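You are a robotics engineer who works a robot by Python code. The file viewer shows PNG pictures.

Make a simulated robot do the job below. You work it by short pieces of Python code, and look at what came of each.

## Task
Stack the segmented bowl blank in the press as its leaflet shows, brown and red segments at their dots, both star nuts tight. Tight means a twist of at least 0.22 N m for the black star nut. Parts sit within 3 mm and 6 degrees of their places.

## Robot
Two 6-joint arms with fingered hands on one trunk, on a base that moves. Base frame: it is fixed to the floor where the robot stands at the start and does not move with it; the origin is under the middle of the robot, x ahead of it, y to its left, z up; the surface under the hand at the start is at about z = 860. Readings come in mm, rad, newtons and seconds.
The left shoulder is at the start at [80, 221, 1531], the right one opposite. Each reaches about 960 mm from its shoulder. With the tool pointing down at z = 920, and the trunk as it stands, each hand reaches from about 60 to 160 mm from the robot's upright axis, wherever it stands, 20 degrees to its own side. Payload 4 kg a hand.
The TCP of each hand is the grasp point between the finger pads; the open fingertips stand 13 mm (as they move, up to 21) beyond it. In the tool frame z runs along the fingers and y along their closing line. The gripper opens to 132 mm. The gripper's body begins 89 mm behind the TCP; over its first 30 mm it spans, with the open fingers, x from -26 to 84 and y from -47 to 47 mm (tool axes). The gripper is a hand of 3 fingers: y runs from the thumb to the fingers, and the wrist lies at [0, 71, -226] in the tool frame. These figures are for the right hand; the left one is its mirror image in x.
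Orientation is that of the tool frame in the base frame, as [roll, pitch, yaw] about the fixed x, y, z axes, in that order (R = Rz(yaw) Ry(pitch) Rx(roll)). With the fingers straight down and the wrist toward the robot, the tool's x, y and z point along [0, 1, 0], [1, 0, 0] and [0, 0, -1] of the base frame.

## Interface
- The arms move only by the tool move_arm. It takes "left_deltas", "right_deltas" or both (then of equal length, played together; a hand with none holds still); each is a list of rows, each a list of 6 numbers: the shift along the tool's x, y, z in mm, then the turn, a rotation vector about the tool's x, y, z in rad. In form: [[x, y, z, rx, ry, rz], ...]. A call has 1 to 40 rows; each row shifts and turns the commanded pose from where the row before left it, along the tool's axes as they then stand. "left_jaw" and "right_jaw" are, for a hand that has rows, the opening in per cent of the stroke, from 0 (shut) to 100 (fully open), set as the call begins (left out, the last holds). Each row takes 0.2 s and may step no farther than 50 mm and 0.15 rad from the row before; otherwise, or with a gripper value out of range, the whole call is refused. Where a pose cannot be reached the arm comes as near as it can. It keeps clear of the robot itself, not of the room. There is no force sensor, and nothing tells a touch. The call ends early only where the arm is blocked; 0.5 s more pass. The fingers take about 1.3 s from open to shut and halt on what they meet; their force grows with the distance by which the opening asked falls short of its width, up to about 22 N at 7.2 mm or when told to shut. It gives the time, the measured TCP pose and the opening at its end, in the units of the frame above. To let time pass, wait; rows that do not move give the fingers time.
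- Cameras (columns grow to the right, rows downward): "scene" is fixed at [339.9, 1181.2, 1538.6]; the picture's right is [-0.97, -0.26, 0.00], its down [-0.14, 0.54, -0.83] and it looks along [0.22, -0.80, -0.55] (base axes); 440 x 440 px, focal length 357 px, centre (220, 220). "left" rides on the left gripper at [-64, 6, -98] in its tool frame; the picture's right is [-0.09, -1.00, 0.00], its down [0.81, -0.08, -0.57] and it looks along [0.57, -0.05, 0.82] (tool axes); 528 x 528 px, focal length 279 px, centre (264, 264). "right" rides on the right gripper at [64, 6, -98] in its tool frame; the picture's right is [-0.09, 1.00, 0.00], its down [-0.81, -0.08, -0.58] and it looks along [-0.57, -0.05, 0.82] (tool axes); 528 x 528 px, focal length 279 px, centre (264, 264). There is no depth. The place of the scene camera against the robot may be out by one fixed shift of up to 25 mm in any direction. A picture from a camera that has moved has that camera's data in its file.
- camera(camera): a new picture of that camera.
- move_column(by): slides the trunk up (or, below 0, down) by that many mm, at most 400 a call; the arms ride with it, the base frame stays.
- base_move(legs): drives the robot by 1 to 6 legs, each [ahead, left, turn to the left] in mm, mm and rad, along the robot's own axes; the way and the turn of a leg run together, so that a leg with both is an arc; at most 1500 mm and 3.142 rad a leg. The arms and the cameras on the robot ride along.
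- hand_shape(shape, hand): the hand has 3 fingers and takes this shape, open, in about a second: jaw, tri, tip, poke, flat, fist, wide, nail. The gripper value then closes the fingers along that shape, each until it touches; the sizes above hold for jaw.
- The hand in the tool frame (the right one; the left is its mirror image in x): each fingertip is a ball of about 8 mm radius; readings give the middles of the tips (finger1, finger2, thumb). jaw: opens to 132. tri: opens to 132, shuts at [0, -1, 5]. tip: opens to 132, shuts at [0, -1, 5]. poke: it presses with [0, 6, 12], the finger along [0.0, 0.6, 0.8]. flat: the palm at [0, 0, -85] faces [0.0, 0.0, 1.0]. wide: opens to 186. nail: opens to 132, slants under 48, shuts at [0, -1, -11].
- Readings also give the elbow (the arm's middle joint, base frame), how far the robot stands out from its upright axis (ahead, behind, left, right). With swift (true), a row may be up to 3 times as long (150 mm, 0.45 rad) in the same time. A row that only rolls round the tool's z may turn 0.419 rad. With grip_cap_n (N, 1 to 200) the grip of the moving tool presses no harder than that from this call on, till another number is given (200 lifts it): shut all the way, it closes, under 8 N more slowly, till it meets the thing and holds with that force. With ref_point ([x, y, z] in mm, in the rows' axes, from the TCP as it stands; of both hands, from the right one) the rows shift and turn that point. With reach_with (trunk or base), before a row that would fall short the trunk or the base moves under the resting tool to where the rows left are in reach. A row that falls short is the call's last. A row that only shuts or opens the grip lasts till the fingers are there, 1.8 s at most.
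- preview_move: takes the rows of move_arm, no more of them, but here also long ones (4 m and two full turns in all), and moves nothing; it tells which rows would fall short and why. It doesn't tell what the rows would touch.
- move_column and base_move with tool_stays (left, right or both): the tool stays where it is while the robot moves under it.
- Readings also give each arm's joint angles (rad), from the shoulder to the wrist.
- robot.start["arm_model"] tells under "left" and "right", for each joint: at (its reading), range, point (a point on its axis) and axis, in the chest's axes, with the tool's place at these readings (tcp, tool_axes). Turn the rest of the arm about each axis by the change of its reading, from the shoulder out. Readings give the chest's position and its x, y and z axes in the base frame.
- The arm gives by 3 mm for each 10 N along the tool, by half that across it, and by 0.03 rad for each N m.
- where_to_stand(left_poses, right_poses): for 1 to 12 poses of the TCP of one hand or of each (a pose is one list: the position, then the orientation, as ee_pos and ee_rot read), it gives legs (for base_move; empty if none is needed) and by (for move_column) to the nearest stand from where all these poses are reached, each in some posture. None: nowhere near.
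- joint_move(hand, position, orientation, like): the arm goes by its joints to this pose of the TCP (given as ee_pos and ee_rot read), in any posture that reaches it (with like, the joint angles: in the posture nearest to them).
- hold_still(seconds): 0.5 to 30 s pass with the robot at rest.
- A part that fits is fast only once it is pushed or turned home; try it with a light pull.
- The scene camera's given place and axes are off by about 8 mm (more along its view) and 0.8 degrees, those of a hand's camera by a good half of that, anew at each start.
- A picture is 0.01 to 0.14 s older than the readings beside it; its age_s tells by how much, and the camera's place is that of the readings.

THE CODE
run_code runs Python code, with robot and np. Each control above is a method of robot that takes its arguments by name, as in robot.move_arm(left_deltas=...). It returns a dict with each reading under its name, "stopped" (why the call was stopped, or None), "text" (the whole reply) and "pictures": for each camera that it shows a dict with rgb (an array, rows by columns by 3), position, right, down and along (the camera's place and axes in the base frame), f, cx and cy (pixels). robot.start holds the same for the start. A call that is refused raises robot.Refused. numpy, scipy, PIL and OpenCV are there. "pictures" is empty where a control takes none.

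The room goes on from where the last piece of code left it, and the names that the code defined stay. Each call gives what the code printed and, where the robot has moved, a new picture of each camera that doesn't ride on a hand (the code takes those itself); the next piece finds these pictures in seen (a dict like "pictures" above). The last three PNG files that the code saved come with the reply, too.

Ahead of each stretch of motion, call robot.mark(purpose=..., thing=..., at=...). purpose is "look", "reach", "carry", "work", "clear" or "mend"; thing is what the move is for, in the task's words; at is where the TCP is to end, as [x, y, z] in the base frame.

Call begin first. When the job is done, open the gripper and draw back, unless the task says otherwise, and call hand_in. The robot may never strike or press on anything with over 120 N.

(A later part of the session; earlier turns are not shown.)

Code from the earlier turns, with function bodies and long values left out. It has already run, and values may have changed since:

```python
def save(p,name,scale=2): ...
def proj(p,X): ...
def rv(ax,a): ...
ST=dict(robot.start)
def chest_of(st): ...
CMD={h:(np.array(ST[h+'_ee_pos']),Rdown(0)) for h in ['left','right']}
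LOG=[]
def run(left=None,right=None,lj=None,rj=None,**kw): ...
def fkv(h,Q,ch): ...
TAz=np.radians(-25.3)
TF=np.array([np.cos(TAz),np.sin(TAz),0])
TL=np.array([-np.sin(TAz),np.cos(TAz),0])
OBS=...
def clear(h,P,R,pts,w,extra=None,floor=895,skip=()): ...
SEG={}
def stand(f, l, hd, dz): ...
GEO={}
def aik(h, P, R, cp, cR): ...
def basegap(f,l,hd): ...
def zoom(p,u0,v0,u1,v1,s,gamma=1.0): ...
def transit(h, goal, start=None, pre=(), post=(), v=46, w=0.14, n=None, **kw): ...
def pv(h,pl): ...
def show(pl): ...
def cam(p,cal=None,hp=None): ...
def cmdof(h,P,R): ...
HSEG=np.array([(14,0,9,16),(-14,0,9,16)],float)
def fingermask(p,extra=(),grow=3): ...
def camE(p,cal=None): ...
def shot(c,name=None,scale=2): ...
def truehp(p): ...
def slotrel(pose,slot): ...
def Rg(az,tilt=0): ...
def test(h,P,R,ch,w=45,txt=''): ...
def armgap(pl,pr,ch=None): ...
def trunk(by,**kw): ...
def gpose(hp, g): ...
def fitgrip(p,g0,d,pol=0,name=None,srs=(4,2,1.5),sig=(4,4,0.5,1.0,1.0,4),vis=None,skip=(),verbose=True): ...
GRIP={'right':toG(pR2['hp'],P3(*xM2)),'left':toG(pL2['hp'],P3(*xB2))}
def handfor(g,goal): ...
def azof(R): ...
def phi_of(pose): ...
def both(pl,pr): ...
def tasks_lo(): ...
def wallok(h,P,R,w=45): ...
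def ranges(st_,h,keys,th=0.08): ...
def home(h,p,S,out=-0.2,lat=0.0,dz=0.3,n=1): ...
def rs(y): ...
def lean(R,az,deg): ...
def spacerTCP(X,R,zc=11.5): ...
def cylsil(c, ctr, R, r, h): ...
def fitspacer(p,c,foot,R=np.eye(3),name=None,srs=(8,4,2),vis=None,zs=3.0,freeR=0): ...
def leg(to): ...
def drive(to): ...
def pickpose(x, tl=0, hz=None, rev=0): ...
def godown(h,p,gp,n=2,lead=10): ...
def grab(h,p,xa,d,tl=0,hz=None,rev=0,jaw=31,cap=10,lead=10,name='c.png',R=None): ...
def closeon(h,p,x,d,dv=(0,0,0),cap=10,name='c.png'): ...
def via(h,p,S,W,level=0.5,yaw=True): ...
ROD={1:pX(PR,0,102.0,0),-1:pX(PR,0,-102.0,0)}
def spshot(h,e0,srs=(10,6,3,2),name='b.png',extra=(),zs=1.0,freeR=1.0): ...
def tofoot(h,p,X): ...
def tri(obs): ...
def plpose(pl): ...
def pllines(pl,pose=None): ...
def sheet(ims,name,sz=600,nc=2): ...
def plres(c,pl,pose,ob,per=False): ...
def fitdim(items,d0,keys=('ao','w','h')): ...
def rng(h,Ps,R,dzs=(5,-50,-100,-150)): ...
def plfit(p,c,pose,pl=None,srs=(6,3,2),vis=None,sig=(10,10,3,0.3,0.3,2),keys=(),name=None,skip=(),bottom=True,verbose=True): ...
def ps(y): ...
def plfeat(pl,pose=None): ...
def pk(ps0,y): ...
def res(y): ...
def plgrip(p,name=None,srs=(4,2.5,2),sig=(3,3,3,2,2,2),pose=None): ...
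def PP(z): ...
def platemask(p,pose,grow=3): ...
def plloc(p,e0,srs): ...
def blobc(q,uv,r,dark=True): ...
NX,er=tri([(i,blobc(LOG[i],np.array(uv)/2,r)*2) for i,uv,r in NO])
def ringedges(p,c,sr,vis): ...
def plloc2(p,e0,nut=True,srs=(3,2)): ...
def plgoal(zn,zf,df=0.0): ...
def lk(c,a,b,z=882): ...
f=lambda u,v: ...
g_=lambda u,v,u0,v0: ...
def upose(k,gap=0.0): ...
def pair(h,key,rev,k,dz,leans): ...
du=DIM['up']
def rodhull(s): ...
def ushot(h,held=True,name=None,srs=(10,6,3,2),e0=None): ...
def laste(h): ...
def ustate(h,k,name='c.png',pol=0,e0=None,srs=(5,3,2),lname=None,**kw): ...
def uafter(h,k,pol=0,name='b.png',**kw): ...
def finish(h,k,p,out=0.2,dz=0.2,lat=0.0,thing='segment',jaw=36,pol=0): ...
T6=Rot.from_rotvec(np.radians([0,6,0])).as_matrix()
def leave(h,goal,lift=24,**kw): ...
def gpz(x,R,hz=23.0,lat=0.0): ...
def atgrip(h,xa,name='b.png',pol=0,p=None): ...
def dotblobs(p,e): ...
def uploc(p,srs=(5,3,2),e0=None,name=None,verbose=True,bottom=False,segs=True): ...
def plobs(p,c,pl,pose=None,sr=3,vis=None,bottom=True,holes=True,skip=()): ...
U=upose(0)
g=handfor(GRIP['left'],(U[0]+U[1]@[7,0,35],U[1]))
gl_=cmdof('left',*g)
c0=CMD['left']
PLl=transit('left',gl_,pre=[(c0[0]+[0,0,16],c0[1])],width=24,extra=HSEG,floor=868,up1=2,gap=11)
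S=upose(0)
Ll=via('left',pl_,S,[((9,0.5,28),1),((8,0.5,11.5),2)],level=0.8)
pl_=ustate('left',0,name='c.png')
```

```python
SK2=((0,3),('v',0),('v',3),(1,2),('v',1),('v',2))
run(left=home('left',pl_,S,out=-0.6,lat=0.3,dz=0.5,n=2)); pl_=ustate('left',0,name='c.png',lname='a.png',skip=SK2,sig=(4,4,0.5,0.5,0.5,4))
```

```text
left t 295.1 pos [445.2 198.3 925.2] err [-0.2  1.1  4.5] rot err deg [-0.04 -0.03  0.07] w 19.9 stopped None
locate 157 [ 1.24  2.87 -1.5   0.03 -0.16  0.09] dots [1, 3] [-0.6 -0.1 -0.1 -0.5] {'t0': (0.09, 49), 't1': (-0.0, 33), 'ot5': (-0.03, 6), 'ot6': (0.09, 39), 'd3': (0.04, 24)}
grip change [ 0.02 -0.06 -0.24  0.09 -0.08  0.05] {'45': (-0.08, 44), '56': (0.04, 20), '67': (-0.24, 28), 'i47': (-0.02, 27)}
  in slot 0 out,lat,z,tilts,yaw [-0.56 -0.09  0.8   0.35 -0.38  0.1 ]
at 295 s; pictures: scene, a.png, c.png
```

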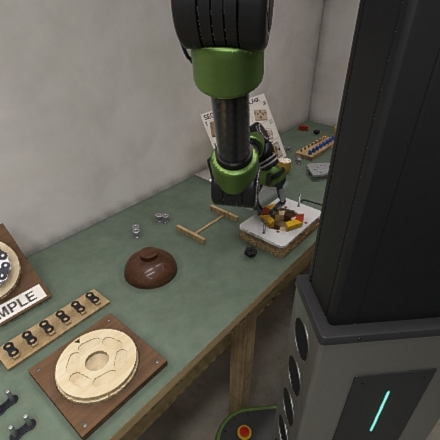

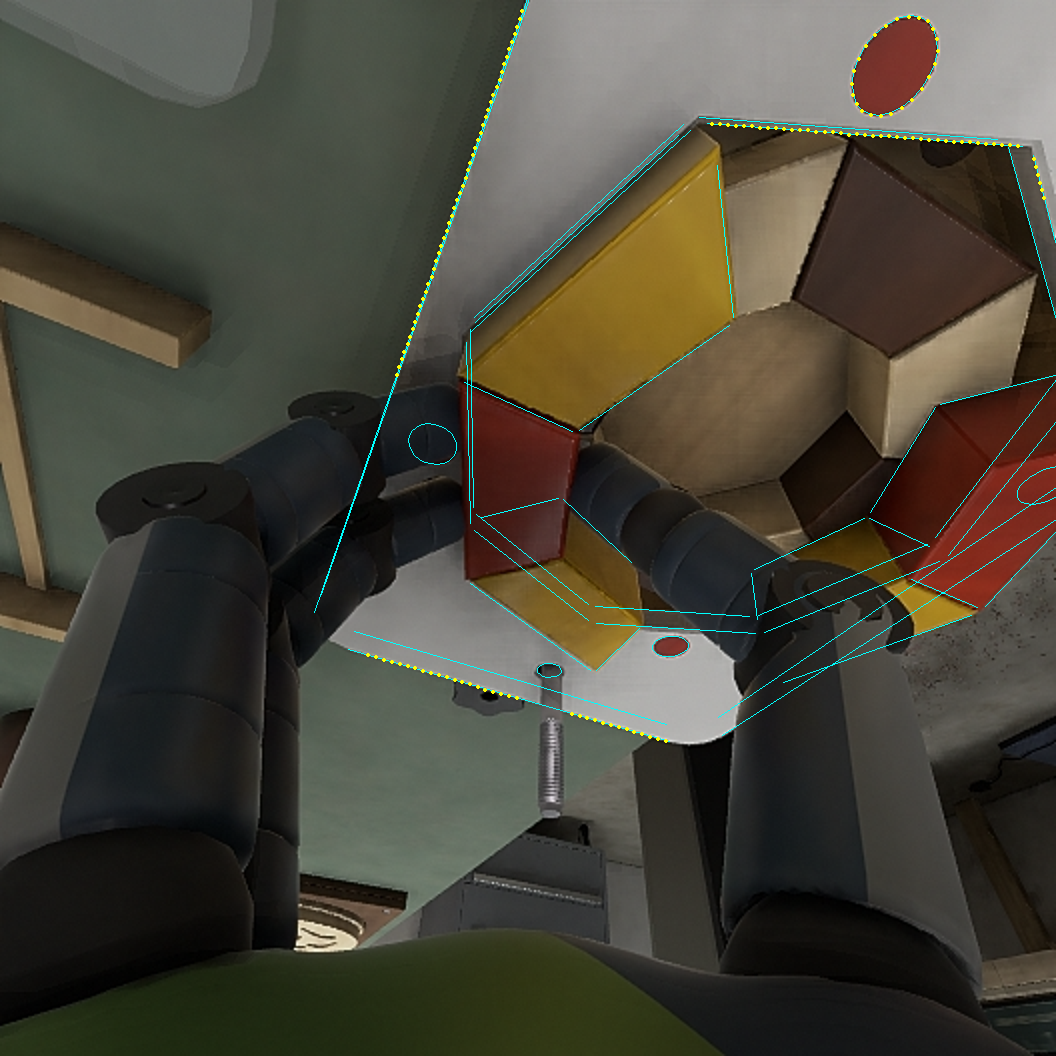

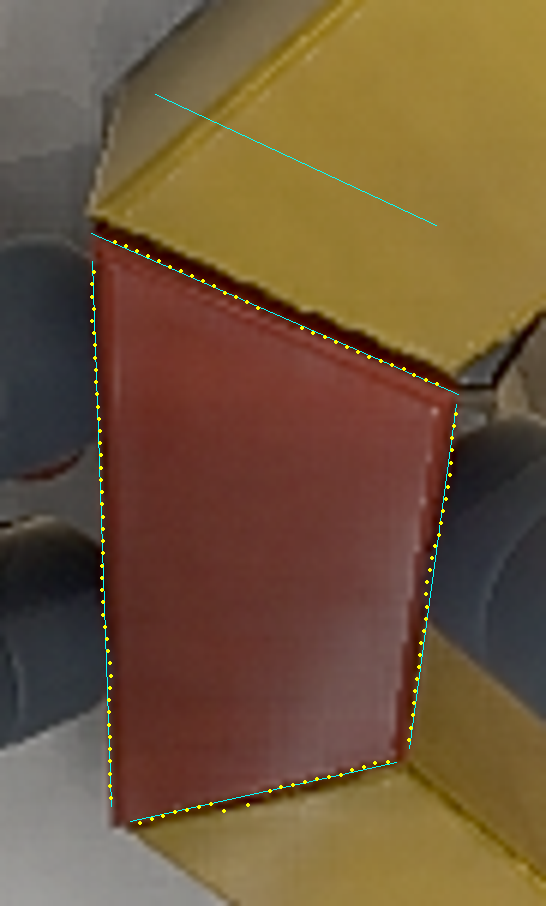

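```python
robot.mark(purpose='clear',thing='red segment',at=[float(x) for x in handfor(GRIP['left'],S)[0]])
run(left=[CMD['left']],lj=36/1.86); pl_=uafter('left',0,skip=SK2)
print(TF,TL,np.degrees(TAz))
ch=chest_of(ST); print(ch[0], stand(-71,690,-43.6,0)[0])
for k in ('R1','R2','Y1'):
    s=SEG[k]; X=np.r_[s[:2],884]; print(k,(X@TF).round(),(X@TL).round(),[round(wallok('right',X,Rg(s[2]+r_),41)) for r_ in (0,180)])
```

```text
left t 296.3 pos [445.2 198.3 925.1] err [-0.2  1.1  4.4] rot err deg [-0.04 -0.03  0.07] w 34.4 stopped None
locate 158 [ 1.33  2.84 -1.59  0.04 -0.18  0.07] dots [1, 3] [-0.4 -0.  -0.  -0.5] {'t0': (0.05, 48), 't1': (-0.02, 35), 'ot2': (-0.03, 6), 'ot5': (-0.02, 6), 'ot6': (0.05, 39), 'd1': (-0.01, 24), 'd3': (0.11, 24)}
seg [445.66 202.75 899.57  -2.31] {'45': (-0.14, 44), '56': (0.34, 22), '67': (-0.75, 28), 'i47': (-0.74, 25)}
  placed 0 [-0.64  0.35 -0.03  0.    0.   -0.05]
[ 0.904 -0.427  0.   ] [0.427 0.904 0.   ] -25.3
[ 232.8  653.  1517.1] [ 232.487  649.495 1531.   ]
R1 709.0 -563.0 [3, -36]
R2 492.0 -549.0 [69, 112]
Y1 541.0 -632.0 [45, 3]
at 296 s; pictures: scene, b.png
```

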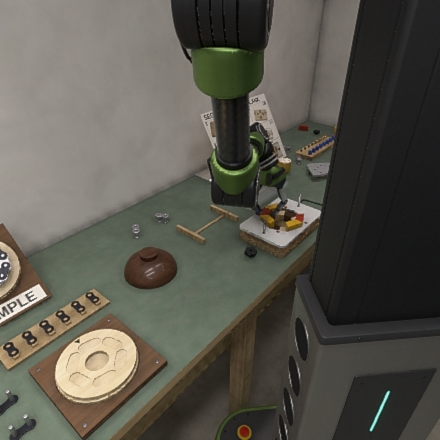

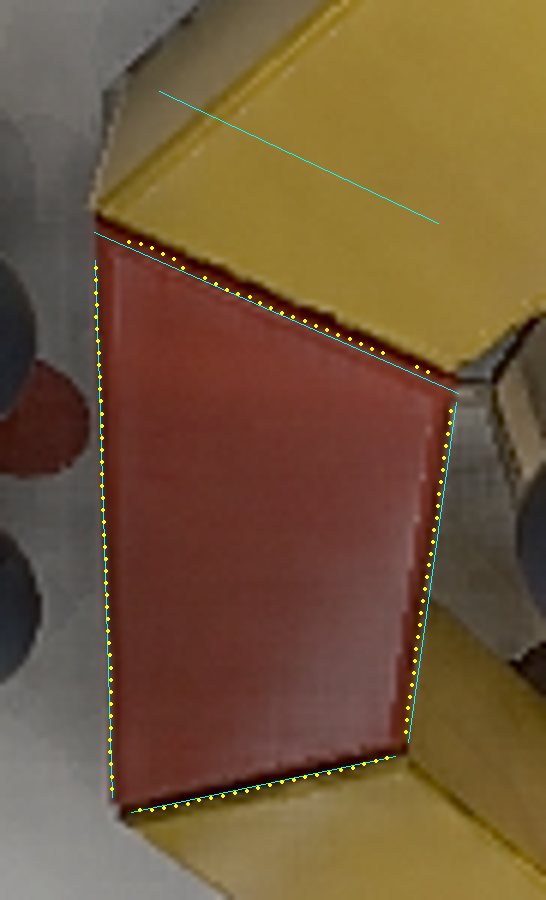

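```python
def mq(h,P,R,ch):
    P=np.atleast_2d(np.array(P,float)); Q,m=aik(h,P,np.array(R),*ch); return m,Q[:,6]
Tm6=T6.T
for T_ in (T6,Tm6): print(wallok('right',np.r_[SEG['R1'][:2],884],Rg(SEG['R1'][2])@T_,41))
AZS=np.arange(0,360,10); RAZ=np.array([Rg(a) for a in AZS])
def span(h,X,ch,th=0.04):
    Q,m=aik(h,np.tile(X,(36,1)),RAZ,*ch); ok=m>th
    if not ok.any(): return 0
    o=np.argsort(Q[:,6]); ok=ok[o]; best=cur=0
    for v in ok: cur=cur+1 if v else 0; best=max(best,cur)
    return best*10
res_=[]
for f_ in (-120,-90,-60,-30,0,30):
  for l_ in (-160,-120,-80,-40,0,40,80):
    for hd in (-30,-20,-10,0,10,20,30,40):
        gp_=basegap(f_,l_,hd)
        if min(gp_)<25: continue
        for dz in (50,20,-14,-50,-90):
            ch=stand(f_,l_,hd,dz)
            def pk_(k,rev,T_=np.eye(3)): s=SEG[k]; m,j=mq('right',[[s[0],s[1],884],[s[0],s[1],916]],[Rg(s[2]+rev)@T_]*2,ch); return m.min(),j[0]
            def pc_(k,rev,T_=np.eye(3)): U=upose(k); m,j=mq('right',[U[0]+[0,0,23],U[0]+[0,0,58]],[Rg(phi_of(U)+rev)@T_]*2,ch); return m.min(),j[0]
            r1=pk_('R1',0,Tm6); r2=pk_('R2',0); y1=pk_('Y1',0); u2=pc_(2,0,Tm6); u5=pc_(5,0); u6=pc_(6,0)
            res_.append((min(r1[0],r2[0],y1[0],u2[0],u5[0],u6[0]),f_,l_,hd,dz,np.round([r1,r2,y1,u2,u5,u6],2).tolist()))
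res_.sort(key=lambda r:-r[0])
for r in res_[:14]:
    ch=stand(*r[1:4],50); print(round(r[0],2),r[1:],span('left',np.r_[ROD[1][:2],965],ch),span('right',np.r_[ROD[-1][:2],965],ch))
```

```text
-8.167447219814449
13.814214077279075
-0.16 (30, 0, 30, -14, [[0.18, -2.28], [-0.16, -0.13], [-0.11, -1.09], [-0.06, -0.36], [0.24, -2.73], [0.55, 2.4]]) 100 110
-0.16 (0, -40, 40, -14, [[0.16, -2.25], [-0.16, -0.11], [-0.1, -1.08], [-0.03, -0.35], [0.23, -2.75], [0.57, 2.39]]) 120 110
-0.2 (30, -40, 40, -14, [[0.48, -2.36], [-0.2, -0.17], [0.17, -1.23], [-0.05, -0.3], [0.31, -2.66], [0.5, 2.46]]) 110 110
-0.21 (30, 40, 20, -50, [[0.1, -2.28], [-0.21, -0.1], [-0.17, -1.11], [-0.19, -0.49], [0.14, -2.84], [0.58, 2.38]]) 110 110
-0.23 (0, 0, 30, -50, [[0.18, -2.28], [-0.23, -0.09], [-0.06, -1.11], [-0.16, -0.47], [0.14, -2.84], [0.57, 2.38]]) 110 110
-0.24 (-30, -40, 40, -50, [[0.15, -2.25], [-0.24, -0.07], [-0.06, -1.11], [-0.14, -0.47], [0.13, -2.86], [0.59, 2.37]]) 120 110
-0.24 (0, 0, 20, -50, [[0.07, -2.16], [-0.24, -0.01], [-0.07, -1.05], [-0.07, -0.41], [0.08, -2.9], [0.62, 2.33]]) 100 120
-0.26 (30, 0, 40, -14, [[0.13, -2.37], [-0.11, -0.19], [-0.26, -1.14], [-0.18, -0.37], [0.31, -2.66], [0.51, 2.44]]) 110 110
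-0.26 (0, 0, 40, -50, [[0.14, -2.36], [-0.19, -0.16], [-0.2, -1.15], [-0.26, -0.48], [0.19, -2.78], [0.54, 2.41]]) 110 100
-0.26 (-30, -40, 30, -50, [[0.14, -2.16], [-0.26, 0.01], [0.03, -1.12], [-0.23, -0.41], [0.09, -2.9], [0.62, 2.33]]) 120 120
-0.27 (30, 40, 10, -50, [[-0.1, -2.05], [-0.2, -0.02], [-0.27, -1.07], [-0.1, -0.49], [0.07, -2.92], [0.63, 2.32]]) 110 120
-0.27 (0, 40, 10, -90, [[-0.14, -2.08], [-0.27, 0.02], [-0.27, -1.09], [-0.18, -0.61], [-0.02, -3.01], [0.52, 2.32]]) 110 110
-0.27 (30, 0, 30, -50, [[0.51, -2.37], [-0.27, -0.14], [0.22, -1.26], [-0.18, -0.42], [0.22, -2.76], [0.51, 2.45]]) 100 110
-0.28 (30, 40, 30, -50, [[0.16, -2.38], [-0.18, -0.18], [-0.21, -1.16], [-0.28, -0.47], [0.21, -2.76], [0.53, 2.43]]) 110 100
at 296 s; pictures: none, as the robot has not moved
```

```python
print(GEO['left'])
ch0=(np.array([0,0,1585.]),np.eye(3))
for h,sg in (('left',1),('right',-1)):
    print(h)
    for x_ in (200,250,300,350,400,450,500,550,600,650,700):
        print(x_,[span(h,np.array([x_,sg*y_,965.]),ch0) for y_ in (-200,-100,0,100,200,300,400,500,600)])
Q,m=aik('left',np.tile([400,220,965.],(36,1)),RAZ,*ch0); print(np.c_[AZS,Q[:,[1,3,4,5,6]].round(2),m.round(2)])
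```

```text
{'S': array([ 74.9, 222.5,   0.2]), 'zu': array([-0.003,  0.001,  1.   ]), 'fw': array([ 0.999, -0.045,  0.003]), 'lf': array([ 0.045,  0.999, -0.001]), 's1': np.float64(1.0), 'L1': np.float64(376.86429918473306), 'L2': np.float64(344.2073502992056), 'e1': np.float64(-0.553090886210513), 'e2': np.float64(-0.35759318100441334), 'wt': array([   0.055,   70.756, -225.634]), 'R0': array([[ 0.045, -0.439,  0.898],
       [ 0.999,  0.021, -0.04 ],
       [-0.001,  0.898,  0.439]]), 'a1': array([-0.003,  0.001,  1.   ]), 'a2': array([-0.045, -0.999,  0.001]), 'a5': array([-0.97 ,  0.044,  0.241]), 'a6': array([-0.045, -0.999,  0.001]), 'a7': array([-0.969,  0.044,  0.241]), 'at': array([-0.045,  0.917,  0.   ,  0.407,  0.032, -2.021,  0.049])}
left
200 [110, 110, 110, 110, 100, 110, 110, 100, 110]
250 [120, 110, 110, 110, 110, 110, 110, 110, 110]
300 [130, 110, 100, 110, 110, 110, 110, 110, 120]
350 [140, 110, 110, 100, 100, 100, 110, 110, 120]
400 [150, 110, 110, 110, 100, 110, 110, 120, 130]
450 [110, 130, 120, 110, 110, 110, 110, 120, 140]
500 [70, 150, 130, 110, 120, 120, 120, 130, 110]
550 [50, 100, 340, 120, 130, 130, 140, 120, 70]
600 [0, 70, 110, 140, 170, 150, 120, 90, 40]
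650 [0, 20, 70, 90, 100, 100, 80, 40, 0]
700 [0, 0, 10, 50, 60, 60, 40, 0, 0]
right
200 [110, 110, 110, 110, 100, 110, 110, 110, 110]
250 [120, 110, 110, 110, 110, 110, 110, 110, 110]
300 [130, 110, 100, 110, 100, 100, 110, 110, 120]
350 [130, 110, 110, 110, 110, 110, 110, 110, 120]
400 [150, 110, 110, 110, 110, 100, 110, 120, 130]
450 [110, 130, 120, 110, 110, 110, 110, 120, 140]
500 [80, 150, 130, 110, 120, 120, 120, 140, 100]
550 [50, 100, 340, 120, 130, 130, 140, 120, 70]
600 [0, 70, 110, 140, 170, 150, 120, 80, 40]
650 [0, 20, 70, 90, 100, 100, 80, 50, 0]
700 [0, 0, 10, 50, 60, 60, 40, 0, 0]
[[  0.     0.04   1.58   0.    -2.32   0.01  -0.31]
 [ 10.     0.03   1.58   0.13  -2.31   0.2   -0.3 ]
 [ 20.     0.03   1.59   0.25  -2.28   0.39  -0.28]
 [ 30.     0.01   1.61   0.35  -2.24   0.57  -0.23]
 [ 40.    -0.     1.62   0.45  -2.19   0.74  -0.18]
 [ 50.    -0.02   1.65   0.53  -2.12   0.9   -0.11]
 [ 60.    -0.05   1.67   0.59  -2.04   1.04  -0.03]
 [ 70.    -0.07   1.7    0.64  -1.95   1.18   0.06]
 [ 80.    -0.1    1.73   0.67  -1.85   1.32   0.15]
 [ 90.    -0.13   1.76   0.69  -1.75   1.45   0.26]
 [100.    -0.17   1.79   0.7   -1.64   1.58   0.37]
 [110.    -0.2    1.82   0.69  -1.52   1.71   0.48]
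 [120.    -0.23   1.85   0.66  -1.41   1.85   0.6 ]
 [130.    -0.26   1.87   0.62  -1.29   2.01   0.69]
 [140.    -0.29   1.9    0.55  -1.17   2.18   0.67]
 [150.    -0.31   1.91   0.46  -1.07   2.38   0.62]
 [160.    -0.33   1.93   0.33  -0.98   2.61   0.39]
 [170.    -0.34   1.93   0.17  -0.92   2.87   0.13]
 [180.    -0.34   1.94  -0.01  -0.9   -3.13  -0.13]
 [190.    -0.34   1.93  -0.19  -0.92  -2.85   0.15]
 [200.    -0.33   1.93  -0.34  -0.98  -2.59   0.41]
 [210.    -0.31   1.91  -0.47  -1.07  -2.36   0.64]
 [220.    -0.29   1.89  -0.56  -1.18  -2.17   0.67]
 [230.    -0.26   1.87  -0.63  -1.3   -1.99   0.69]
 [240.    -0.23   1.85  -0.67  -1.41  -1.84   0.59]
 [250.    -0.2    1.82  -0.69  -1.53  -1.7    0.47]
 [260.    -0.16   1.79  -0.7   -1.65  -1.57   0.36]
 [270.    -0.13   1.76  -0.69  -1.76  -1.44   0.25]
 [280.    -0.1    1.73  -0.67  -1.86  -1.31   0.15]
 [290.    -0.07   1.7   -0.64  -1.96  -1.17   0.05]
 [300.    -0.04   1.67  -0.59  -2.04  -1.03  -0.04]
 [310.    -0.02   1.64  -0.52  -2.12  -0.89  -0.12]
 [320.    -0.     1.62  -0.44  -2.19  -0.73  -0.18]
 [330.     0.01   1.6   -0.35  -2.24  -0.56  -0.24]
 [340.     0.03   1.59  -0.24  -2.28  -0.38  -0.28]
 [350.     0.03   1.58  -0.12  -2.31  -0.19  -0.3 ]]
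at 296 s; pictures: none, as the robot has not moved
```

```python
OBS['wall']=lambda X:759+8*np.clip((-X@TL-100)/300,0,1)-X@TF
print('tilt sign: wrist offset for tl=+14',(Rg(0,14)@[0,71,-226]).round(), 'tips z',(Rg(0,14)@[0,20,0]).round(1))
VAR=[(rev,tl,ly) for rev in (0,180) for tl in (0,7,13,-7,-13) for ly in (0,6,-6) if not(rev and tl)]
def Rv(az,v): return Rg(az+v[0],v[1])@rv([0,1,0],np.radians(v[2]))
room={k:np.array([wallok('right',np.r_[SEG[k][:2],884],Rv(SEG[k][2],v),41) for v in VAR]) for k in ('R1','R2','Y1')}
pen=np.array([0.004*abs(v[1])+0.003*abs(v[2])+0.01*(v[0]>0) for v in VAR]); isrev=np.array([v[0]>0 for v in VAR])
PP_={}
for k in ('R1','R2','Y1'): s=SEG[k]; PP_[k]=(np.array([[s[0],s[1],z] for z in (884,916) for v in VAR]),np.array([Rv(s[2],v) for z in (0,1) for v in VAR]))
for k in (2,5,6): U=upose(k); PP_[k]=(np.array([U[0]+[0,0,z] for z in (23,58) for v in VAR]),np.array([Rv(phi_of(U),v) for z in (0,1) for v in VAR]))
allP=np.vstack([v[0] for v in PP_.values()]); allR=np.vstack([v[1] for v in PP_.values()]); nv=len(VAR)
def evalst(ch):
    Q,m=aik('right',allP,allR,*ch); m=m.reshape(6,2,nv).min(1); J=Q[:,6].reshape(6,2,nv)[:,0]; M=dict(zip(PP_,m)); J=dict(zip(PP_,J))
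    def b(k,u,rev):
        sc=np.minimum(np.minimum(M[k],M[u]),0.25)-pen-9*(room[k]<15)-9*(isrev&(not rev)); i=sc.argmax(); return sc[i],(k,u,VAR[i],round(M[k][i],2),round(M[u][i],2),round(J[k][i],1),round(J[u][i],1))
    opts=[]
    for a_,b_ in (('R1','R2'),('R2','R1')):
        for r5,r6 in ((1,0),(0,1)):
            x=[b(a_,2,0),b(b_,6,r6),b('Y1',5,r5)]; opts.append((min(t[0] for t in x)+0.1*sum(t[0] for t in x),[t[1] for t in x]))
    return max(opts,key=lambda o:o[0])
res_=[]
for f_ in (-150,-120,-90,-60,-30,0,30):
  for l_ in (-200,-160,-120,-80,-40,0,40,80):
    for hd in (-30,-15,0,15,30,45):
        if min(basegap(f_,l_,hd))<25: continue
        for dz in (50,20,-14,-50,-90):
            o=evalst(stand(f_,l_,hd,dz)); res_.append((o[0],f_,l_,hd,dz,o[1]))
res_.sort(key=lambda r:-r[0])
for r in res_[:16]: print(round(r[0],2),r[1:5],str(r[5]).replace('np.float64',''))
```

```text
tilt sign: wrist offset for tl=+14 [124.   0. 202.] tips z [19.4  0.  -4.8]
0.01 (30, -40, 45, 20) [('R2', 2, (0, -13, 0), (0.03), (0.04), (-0.2), (-0.4)), ('R1', 6, (0, 7, -6), (0.27), (0.64), (-2.1), (2.3)), ('Y1', 5, (0, -7, -6), (0.13), (0.28), (-1.2), (-2.7))]
-0.0 (30, 0, 30, 20) [('R2', 2, (0, -13, 0), (0.04), (0.08), (-0.1), (-0.5)), ('R1', 6, (0, 13, -6), (0.14), (0.81), (-1.8), (2.1)), ('Y1', 5, (0, -13, -6), (0.09), (0.18), (-1.2), (-2.8))]
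-0.01 (0, -80, 45, 20) [('R2', 2, (0, -13, 0), (0.01), (0.02), (-0.1), (-0.4)), ('R1', 6, (0, 7, -6), (0.27), (0.69), (-2.0), (2.2)), ('Y1', 5, (0, -7, -6), (0.22), (0.21), (-1.2), (-2.8))]
-0.03 (30, -80, 45, 20) [('R2', 2, (0, -13, 0), (-0.01), (0.03), (-0.2), (-0.4)), ('R1', 6, (0, 0, -6), (0.4), (0.53), (-2.3), (2.4)), ('Y1', 5, (0, 0, -6), (0.23), (0.33), (-1.2), (-2.6))]
-0.04 (-30, -80, 45, 20) [('R2', 2, (0, -13, -6), (0.03), (0.13), (0.0), (-0.4)), ('R1', 6, (0, 13, -6), (0.04), (0.85), (-1.6), (2.1)), ('Y1', 5, (0, -13, -6), (0.16), (0.12), (-1.2), (-2.9))]
-0.05 (30, -40, 30, 20) [('R2', 2, (0, -13, -6), (-0.0), (-0.02), (0.0), (-0.3)), ('R1', 6, (0, 7, -6), (0.32), (0.69), (-2.0), (2.2)), ('Y1', 5, (0, 0, -6), (0.24), (0.24), (-1.1), (-2.7))]
-0.08 (0, -40, 45, -14) [('R2', 2, (0, -13, 0), (-0.05), (-0.05), (-0.2), (-0.5)), ('R1', 6, (0, 7, -6), (0.32), (0.64), (-2.2), (2.3)), ('Y1', 5, (0, -7, -6), (0.17), (0.19), (-1.2), (-2.8))]
-0.08 (0, 0, 30, -14) [('R2', 2, (0, -13, 0), (-0.04), (-0.01), (-0.1), (-0.5)), ('R1', 6, (0, 13, -6), (0.17), (0.79), (-1.9), (2.1)), ('Y1', 5, (0, -13, -6), (0.17), (0.1), (-1.2), (-2.9))]
-0.09 (-30, -40, 45, -14) [('R2', 2, (0, 0, 0), (-0.08), (-0.08), (-0.1), (-0.5)), ('R1', 6, (0, 13, -6), (0.12), (0.79), (-1.9), (2.1)), ('Y1', 5, (0, -13, -6), (0.08), (0.1), (-1.2), (-2.9))]
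-0.09 (0, -40, 45, 20) [('R2', 2, (0, -13, 0), (0.06), (0.05), (-0.2), (-0.5)), ('R1', 6, (0, 13, -6), (0.08), (0.81), (-1.8), (2.1)), ('Y1', 5, (0, -13, -6), (-0.01), (0.18), (-1.2), (-2.8))]
-0.09 (30, 0, 30, -14) [('R2', 2, (0, -13, 0), (-0.06), (-0.03), (-0.1), (-0.5)), ('R1', 6, (0, 7, -6), (0.38), (0.64), (-2.2), (2.3)), ('Y1', 5, (0, 0, -6), (0.2), (0.21), (-1.1), (-2.8))]
-0.09 (30, 40, 15, -14) [('R2', 2, (0, -13, 0), (-0.02), (0.0), (-0.1), (-0.6)), ('R1', 6, (0, 13, -6), (0.02), (0.78), (-1.7), (2.1)), ('Y1', 5, (0, -13, -6), (0.06), (0.07), (-1.2), (-2.9))]
-0.09 (30, -40, 45, -14) [('R2', 2, (0, -13, 0), (-0.07), (-0.06), (-0.2), (-0.4)), ('R1', 6, (0, 0, -6), (0.36), (0.49), (-2.4), (2.5)), ('Y1', 5, (0, 0, -6), (0.18), (0.31), (-1.2), (-2.7))]
-0.1 (0, -40, 30, 20) [('R2', 2, (0, -13, -6), (0.02), (-0.03), (0.1), (-0.4)), ('R1', 6, (0, 13, -6), (0.09), (0.85), (-1.7), (2.1)), ('Y1', 5, (0, -7, -6), (0.14), (0.13), (-1.1), (-2.9))]
-0.11 (-30, -80, 45, -14) [('R2', 2, (0, -13, 0), (-0.08), (0.06), (-0.1), (-0.5)), ('R1', 6, (0, 7, -6), (0.29), (0.68), (-2.1), (2.3)), ('Y1', 5, (0, 0, -6), (0.22), (0.15), (-1.1), (-2.8))]
-0.11 (-60, -80, 45, -14) [('R2', 2, (0, -13, 0), (-0.05), (0.09), (-0.0), (-0.5)), ('R1', 6, (0, 13, -6), (0.06), (0.79), (-1.7), (2.1)), ('Y1', 5, (0, -7, -6), (0.11), (0.06), (-1.1), (-2.9))]
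at 296 s; pictures: none, as the robot has not moved
```

```python
def pm(ch,k,u,v):
    s=SEG[k]; U=upose(u); P_=[[s[0],s[1],882],[s[0],s[1],910],U[0]+[0,0,21],U[0]+U[1]@[8,0,55]]; R_=[Rv(s[2],v)]*2+[Rv(phi_of(U),v)]*2
    Q,m=aik('right',np.array(P_,float),np.array(R_),*ch); return m,Q
AZF=np.arange(0,360,3)
def spanf(h,X,ch,tl=0,th=0.04):
    Q,m=aik(h,np.tile(X,(len(AZF),1)),RAF[tl],*ch); ok=(m>th)&(Q[:,6]*(1 if h=='left' else -1)>0)
    if not ok.any(): return 0
    o=np.argsort(Q[:,6]); best=cur=0
    for v in ok[o]: cur=cur+1 if v else 0; best=max(best,cur)
    return (best-1)*3
RAF={tl:np.array([Rg(a,tl) for a in AZF]) for tl in (0,-5,-8)}
res_=[]
for f_ in (-120,-90,-60,-30,0,20):
  for l_ in range(-120,121,15):
    for hd in (-10,0,10,20,30,40):
        if min(basegap(f_,l_,hd))<25: continue
        dzs=np.arange(-150,51,10)
        a=[pm(stand(f_,l_,hd,dz),'R2',2,(0,-13,0))[0].min() for dz in dzs]
        if max(a)<0.06: continue
        b=[min(max(pm(stand(f_,l_,hd,dz),'R1',6,(0,t_,-7))[0].min() for t_ in (0,7)),max(pm(stand(f_,l_,hd,dz),'Y1',5,(0,t_,l2))[0].min() for t_,l2 in ((0,0),(0,-6),(-7,-6)))) for dz in dzs]
        ch=stand(f_,l_,hd,52)
        res_.append((min(max(a),max(b)),f_,l_,hd,round(max(a),2),dzs[np.argmax(a)],round(max(b),2),dzs[np.argmax(b)],round(np.minimum(a,b).max(),2),dzs[np.minimum(a,b).argmax()],spanf('left',np.r_[ROD[1][:2],965],ch),spanf('right',np.r_[ROD[-1][:2],965],ch)))
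res_.sort(key=lambda r:-r[0])
for r in res_[:25]: print([float(x) for x in r[1:]])
```

```text
[20.0, 15.0, 30.0, 0.18, 50.0, 0.18, -80.0, -0.02, -10.0, 102.0, 105.0]
[0.0, -15.0, 40.0, 0.17, 50.0, 0.18, -80.0, -0.03, -10.0, 111.0, 105.0]
[20.0, -15.0, 40.0, 0.16, 50.0, 0.25, -30.0, 0.0, 10.0, 108.0, 105.0]
[20.0, -30.0, 40.0, 0.15, 50.0, 0.26, -50.0, 0.06, 20.0, 108.0, 108.0]
[0.0, -30.0, 40.0, 0.14, 40.0, 0.19, -30.0, 0.01, 0.0, 111.0, 108.0]
[20.0, 0.0, 30.0, 0.14, 40.0, 0.19, -60.0, 0.01, 0.0, 102.0, 108.0]
[0.0, 0.0, 30.0, 0.17, 40.0, 0.13, -80.0, -0.01, -10.0, 105.0, 108.0]
[20.0, 0.0, 40.0, 0.12, 50.0, 0.24, -50.0, -0.06, 0.0, 108.0, 105.0]
[20.0, 30.0, 30.0, 0.12, 50.0, 0.17, -60.0, -0.08, -20.0, 102.0, 102.0]
[0.0, 15.0, 30.0, 0.16, 40.0, 0.12, -60.0, -0.04, -20.0, 102.0, 108.0]
[-30.0, -30.0, 40.0, 0.18, 40.0, 0.11, -90.0, -0.03, -20.0, 114.0, 105.0]
[0.0, 0.0, 40.0, 0.11, 50.0, 0.17, -60.0, -0.08, -20.0, 108.0, 102.0]
[20.0, 30.0, 20.0, 0.17, 40.0, 0.1, -90.0, -0.03, -20.0, 99.0, 105.0]
[-30.0, -45.0, 40.0, 0.1, 30.0, 0.12, -70.0, -0.02, -10.0, 117.0, 108.0]
[-30.0, -15.0, 40.0, 0.14, 40.0, 0.09, -70.0, -0.07, -30.0, 114.0, 105.0]
[20.0, 45.0, 20.0, 0.15, 40.0, 0.09, -70.0, -0.06, -30.0, 102.0, 105.0]
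[0.0, 30.0, 30.0, 0.09, 30.0, 0.11, -80.0, -0.11, -30.0, 105.0, 102.0]
[0.0, -45.0, 40.0, 0.09, 30.0, 0.21, -50.0, 0.05, 20.0, 111.0, 108.0]
[20.0, -15.0, 30.0, 0.08, 30.0, 0.2, -50.0, 0.04, 20.0, 105.0, 108.0]
[20.0, 15.0, 40.0, 0.08, 50.0, 0.23, -70.0, -0.12, -20.0, 105.0, 102.0]
[-30.0, 0.0, 40.0, 0.08, 30.0, 0.08, -90.0, -0.12, -40.0, 111.0, 105.0]
[20.0, 15.0, 20.0, 0.08, 20.0, 0.12, -70.0, -0.02, -10.0, 102.0, 108.0]
[20.0, 60.0, 20.0, 0.09, 30.0, 0.08, -90.0, -0.12, -40.0, 102.0, 105.0]
[0.0, -15.0, 30.0, 0.07, 20.0, 0.15, -60.0, 0.01, 0.0, 105.0, 108.0]
[20.0, -45.0, 40.0, 0.07, 30.0, 0.27, 0.0, 0.07, 30.0, 108.0, 108.0]
at 296 s; pictures: none, as the robot has not moved
```

```python
STC=(12,-14,39)
for dz in (52,45,35): print(dz,pm(stand(*STC,dz),'R2',2,(0,-13,0))[0].round(2))
for dz in (-30,-50,-70): print(dz,[pm(stand(*STC,dz),'R1',6,(0,t_,-7))[0].round(2) for t_ in (0,7)],[pm(stand(*STC,dz),'Y1',5,(0,t_,l2))[0].round(2) for t_,l2 in ((0,0),(0,-6))])
lg=leg(STC); ch=chest_of(ST); hd0=np.degrees(ST['robot x, y, heading'][2])
def inchest(x,y,z,az): return np.r_[(ch[0]+ch[1]@[x,y,0])[:2],z],Rg(hd0+az)
WL=inchest(400,300,975,100); WR=inchest(270,-460,960,-140)
test('left',*WL,ch); test('right',*WR,ch); print(WL[0],WR[0],azof(WL[1][None]),azof(WR[1][None]),azof(CMD['left'][1][None]),azof(CMD['right'][1][None]),ST['right_joint angles'])
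def sweep(lg,poses,dz=0):
    x0,y0,a0=ST['robot x, y, heading']; v=np.r_[lg[:2],0]; th=lg[2]; out={}
    for h,(P_,R_) in poses.items():
        Q,m=aik(h,P_,R_,*chest_of(ST)); _,_,pts=fkv(h,Q,chest_of(ST)); Ps=[];Rs=[];PT_=[]
        for t in np.linspace(0,1,25):
            kk=1 if abs(th*t)<1e-6 else np.sin(t*th/2)/(t*th/2); X=np.r_[x0,y0,dz]+rv([0,0,1],a0+t*th/2)@v*t*kk; M=rv([0,0,1],t*th)
            Ps.append(X+M@(P_-[x0,y0,0])); Rs.append(M@R_); PT_.append(X+(pts[0]-[x0,y0,0])@M.T)
        D=clear(h,np.array(Ps),np.array(Rs),np.array(PT_),45,floor=900)
        print(h,'end',Ps[-1].round(),'table',(Ps[-1]@TF).round(),(Ps[-1]@TL).round(),{k:round(v_.min()) for k,v_ in D.items() if v_.min()<110}); out[h]=(Ps[-1],Rs[-1])
    return out
o=sweep(lg,{'left':WL,'right':WR},60)
for k,dz,v in ((2,48,(0,-13,0)),(5,-50,(0,0,0)),(6,-50,(0,0,-7))):
    U=upose(k); print(k,armgap([(o['left'][0]+[0,0,dz-46],o['left'][1])],[(U[0]+[0,0,23],Rv(phi_of(U),v))],stand(*STC,dz)))
```

```text
52 [0.21 0.2  0.29 0.18]
45 [0.21 0.17 0.27 0.15]
35 [0.21 0.14 0.22 0.12]
-30 [array([0.23, 0.49, 0.58, 0.54]), array([0.45, 0.52, 0.68, 0.63])] [array([-0.11,  0.13,  0.27,  0.25]), array([0.2 , 0.32, 0.23, 0.22])]
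-50 [array([0.42, 0.49, 0.55, 0.51]), array([0.52, 0.52, 0.64, 0.59])] [array([0.07, 0.3 , 0.25, 0.23]), array([0.32, 0.32, 0.22, 0.21])]
-70 [array([0.49, 0.49, 0.52, 0.48]), array([0.52, 0.52, 0.61, 0.56])] [array([0.24, 0.31, 0.24, 0.22]), array([0.32, 0.32, 0.21, 0.2 ])]
leg [ 122. -765.] 1.442 to [  5. -18.] min gaps [46. 98.]
 left margin 0.05 q [ 0.44 -0.08  0.    1.94  0.73 -1.96  1.56] self 85.0 {}
 right margin 0.1 q [ 1.11 -0.16 -0.    1.97  0.72 -1.91  1.55] self 57.0 {}
[657.21 388.62 975.  ] [-98.372 234.851 960.   ] [31.073] [151.073] [-4.237] [70.] [0.093, -0.232, 0.0, 1.972, -0.421, -1.175, -2.468]
left end [ 323.  372. 1035.] table 134.0 474.0 {'rod1': 109, 'bowl': 84}
right end [ 379. -397. 1020.] table 512.0 -197.0 {'leaf': 93, 'leafback': 102, 'chuck': 17, 'floor': 107}
2 [12.]
5 [102.]
6 [102.]
at 296 s; pictures: none, as the robot has not moved
```

```python
WL=inchest(350,420,965,130); WR=inchest(270,-460,975,55)
test('left',*WL,ch); test('right',*WR,ch)
o=sweep(lg,{'left':WL,'right':WR},64)
for k,dz,v in ((2,50,(0,-13,0)),(5,-50,(0,0,0)),(6,-50,(0,0,-7))):
    U=upose(k); print(k,armgap([(o['left'][0]+[0,0,dz-50],o['left'][1])],[(U[0]+[0,0,23],Rv(phi_of(U),v))],stand(*STC,dz)))
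PLl=leave('left',WL,26,width=38,floor=900,gap=12); PLr=transit('right',WR,width=38,floor=900); show(PLl); show(PLr); both(PLl,PLr)
```

```text
left margin 0.15 q [ 0.83 -0.1   0.    1.93  0.72 -1.85  1.64] self 78.0 {'bowl': 12}
 right margin 0.25 q [ 0.66 -0.21  0.    2.06 -0.71 -1.75 -1.79] self 35.0 {}
left end [ 246.  476. 1029.] table 19.0 536.0 {'bowl': 76}
right end [ 379. -397. 1039.] table 512.0 -197.0 {'leaf': 104, 'chuck': 37}
2 [142.]
5 [167.]
6 [235.]
left clear {'bowl': 12, 'ring': 9, 'plate': 27} margin 0.13 self 77.0 tilt 8.0 zmax 965.0 len 417.0 416.0
right clear {'floor': 22} margin 0.25 self 20.0 tilt 1.0 zmax 975.0 len 229.0 229.0
[445. 197. 947.] az -4 tilt 8
[462. 209. 951.] az -1 tilt 7
[494. 235. 954.] az 5 tilt 7
[527. 261. 956.] az 11 tilt 6
[558. 289. 957.] az 18 tilt 5
[589. 316. 959.] az 24 tilt 5
[620. 345. 960.] az 31 tilt 4
[650. 374. 963.] az 37 tilt 3
[679. 403. 965.] az 44 tilt 2
[708. 433. 965.] az 51 tilt 1
[737. 463. 965.] az 58 tilt 0
[751. 479. 965.] az 61 tilt 0
[100. 154. 937.] az 66 tilt 0
[ 80. 161. 941.] az 59 tilt 1
[ 60. 168. 944.] az 51 tilt 1
[ 40. 175. 948.] az 43 tilt 1
[ 21. 183. 952.] az 36 tilt 1
[  2. 191. 955.] az 28 tilt 1
[-17. 198. 959.] az 20 tilt 1
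[-35. 206. 962.] az 13 tilt 1
[-54. 214. 966.] az 5 tilt 1
[-72. 222. 970.] az -2 tilt 0
[-90. 231. 973.] az -10 tilt 0
[-98. 235. 975.] az -14 tilt 0
rows 12 arm gap 225.0 every row is in reach
at 296 s; pictures: scene
```

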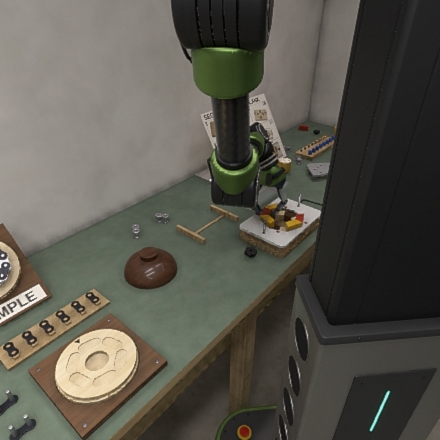

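```python
robot.mark(purpose='clear',thing='red segment',at=[float(v) for v in WL[0]+[0,0,64]])
trunk(64)
WL=(WL[0]+[0,0,58],WL[1]); WR=(WR[0]+[0,0,64],WR[1])
PLl=transit('left',WL,width=38,floor=900,gap=12); PLr=transit('right',WR,width=38,floor=900)
if both(PLl,PLr):
    r=run(left=PLl,right=PLr)
    if not r['stopped']:
        robot.mark(purpose='reach',thing='red segment',at=[211.,-706.,884.])
        drive(STC); pr_=shot('right','a.png'); pl_=shot('left','b.png'); print(ST['chest position'],ST['trunk travel left (down, up)'])
```

```text
trunk [-0.9 -0.5 63.7] None [-833.0, 7.0]
left t 297.7 pos [446.9 198.9 987.7] err [1.5 1.7 3. ] rot err deg [-0.04 -0.03  0.07] w 34.6 stopped None
right t 297.7 pos [ 111.8  148.6 1000.1] err [ 1.8 -1.4  1.1] rot err deg [ 0.09 -0.03  0.26] w 36.4 stopped None
left clear {} margin 0.16 self 76.0 tilt 8.0 zmax 1023.0 len 418.0 417.0
right clear {} margin 0.25 self 19.0 tilt 1.0 zmax 1039.0 len 229.0 229.0
rows 12 arm gap 249.0 every row is in reach
left t 300.6 pos [ 748.6  484.  1023.7] err [-2.4  5.3  0.7] rot err deg [-0.16  0.02  0.24] w 34.6 stopped None
right t 300.6 pos [ -95.   235.3 1041.5] err [3.4 0.4 2.5] rot err deg [ 0.06 -0.23  0.13] w 36.4 stopped None
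leg [ 122. -765.] 1.442 to [  5. -18.] min gaps [46. 98.]
base [3.2, -5.7, 0.231] table 5.3 -3.8 38.5 None
left t 305.0 pos [ 251.5  479.  1025.1] err [ 3.1 -7.3  2.1] rot err deg [-0.09 -0.12 -0.37] w 34.6 stopped None
right t 305.0 pos [ 374.2 -391.3 1042. ] err [ 0.1 -2.9  3. ] rot err deg [ 0.01 -0.07 -0.27] w 36.4 stopped None
[4.8, -4.7, 1582.0] [-833.0, 7.0]
at 305 s; pictures: scene, a.png, b.png
```

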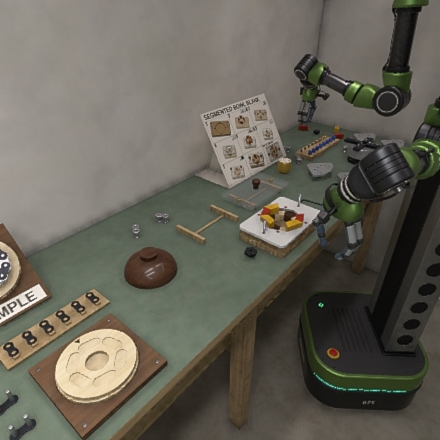

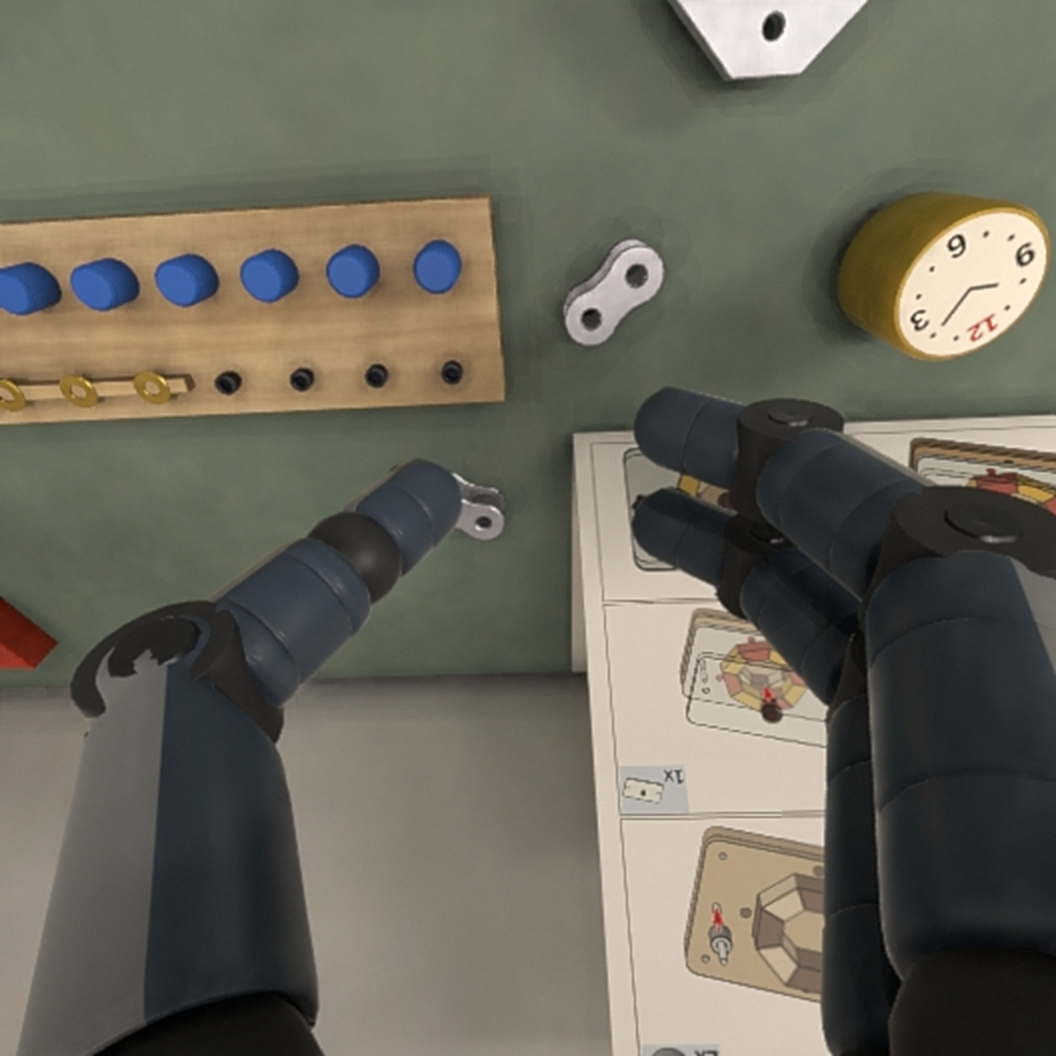

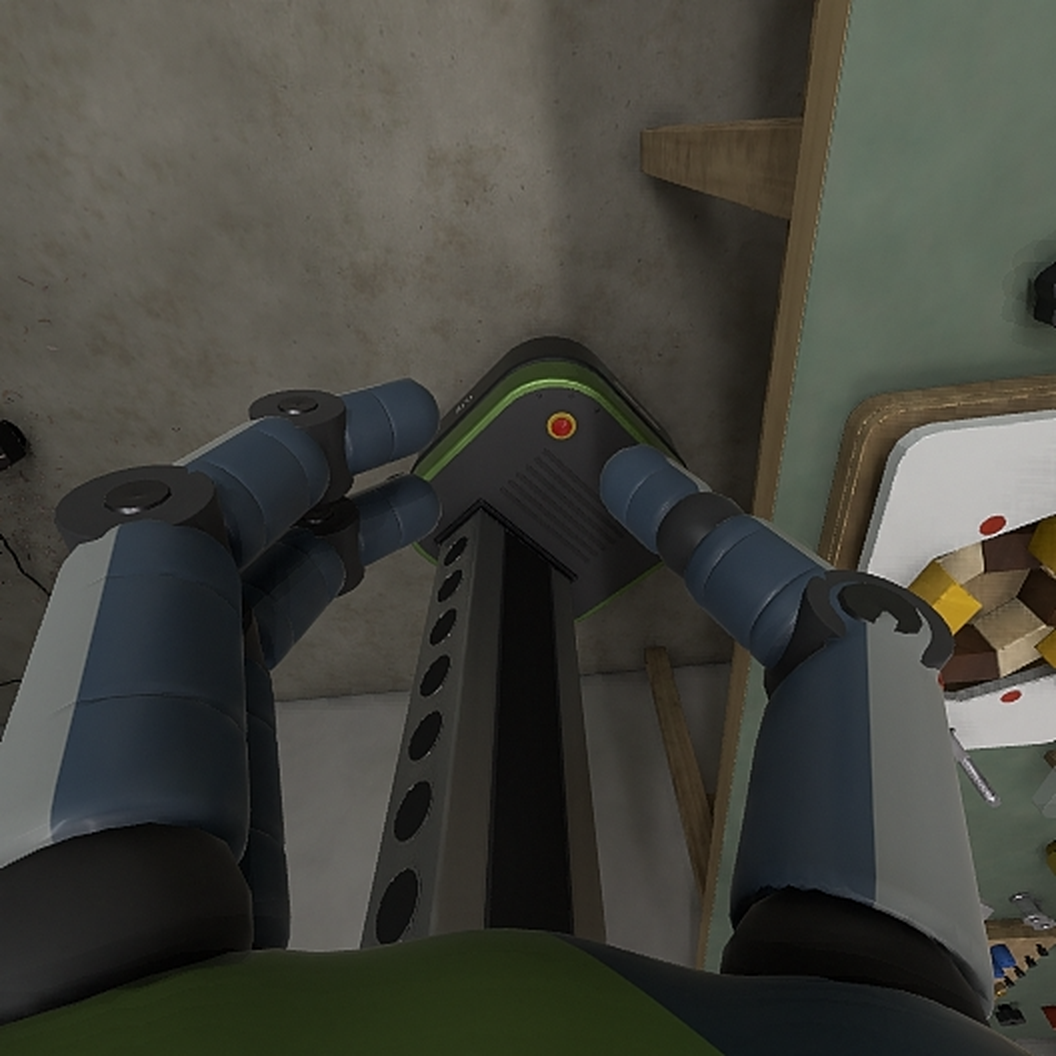

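```python
ch=chest_of(ST); print(pm(ch,'R2',2,(0,-13,0))[0].round(2),pm(ch,'R2',2,(0,-10,0))[0].round(2))
def seenin(X,ids=None):
    out=[]
    for i,q in enumerate(LOG):
        if q['cam']=='scene': continue
        cam(q); c=camE(q); (u,v),z=proj(c,np.array(X,float))
        if z>30 and 10<u<518 and 10<v<455:
            try:
                if fingermask(q,grow=0)[int(v),int(u)]: continue
            except Exception: pass
            out.append((i,q['cam'][0],round(u),round(v),round(np.linalg.norm(X-c['position']))))
    return sorted(out,key=lambda t:t[-1])[:6]
for k,X in (('R2',[211,-706,873]),('Y1',[219,-803,873]),('R1',[401,-811,873]),('N2',[325,-755,875]),('N1',NX),('knob',[535,-45,905])): print(k,seenin(X))
zoom(seen['scene'],280,100,400,200,8).save('c.png')
```

```text
[0.2  0.22 0.28 0.17] [0.04 0.22 0.21 0.15]
R2 [(31, 'r', 377, 446, 368), (48, 'r', 230, 452, 979)]
Y1 []
R1 [(2, 'r', 250, 391, 326), (4, 'r', 250, 391, 326)]
N2 [(19, 'r', 508, 96, 178), (24, 'r', 506, 91, 240), (2, 'r', 163, 364, 300), (4, 'r', 164, 364, 300)]
N1 [(59, 'l', 32, 208, 192), (58, 'l', 31, 202, 193), (107, 'l', 159, 180, 213), (105, 'l', 160, 174, 220), (57, 'l', 50, 162, 221), (122, 'r', 303, 375, 256)]
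knob [(25, 'l', 38, 220, 313), (9, 'l', 505, 358, 410), (17, 'l', 516, 375, 412)]
at 305 s; pictures: c.png
```

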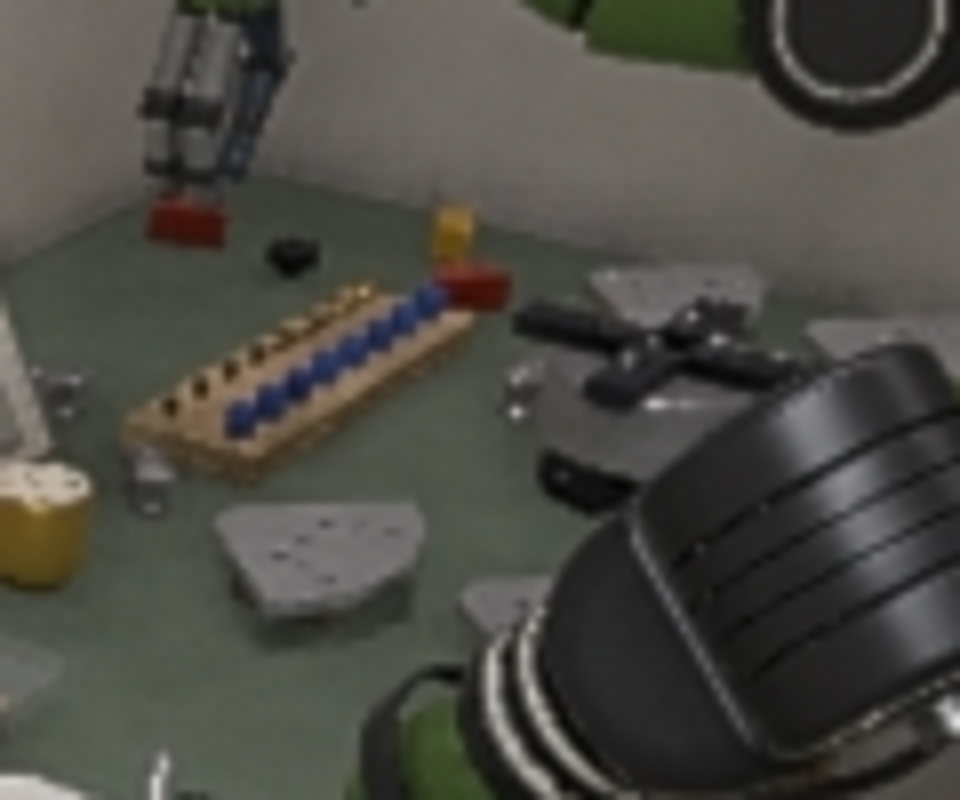

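```python
save(LOG[4],'a.png',2); save(LOG[31],'b.png',2); save(LOG[19],'c.png',2)
```

```text
at 305 s; pictures: a.png, b.png, c.png
```

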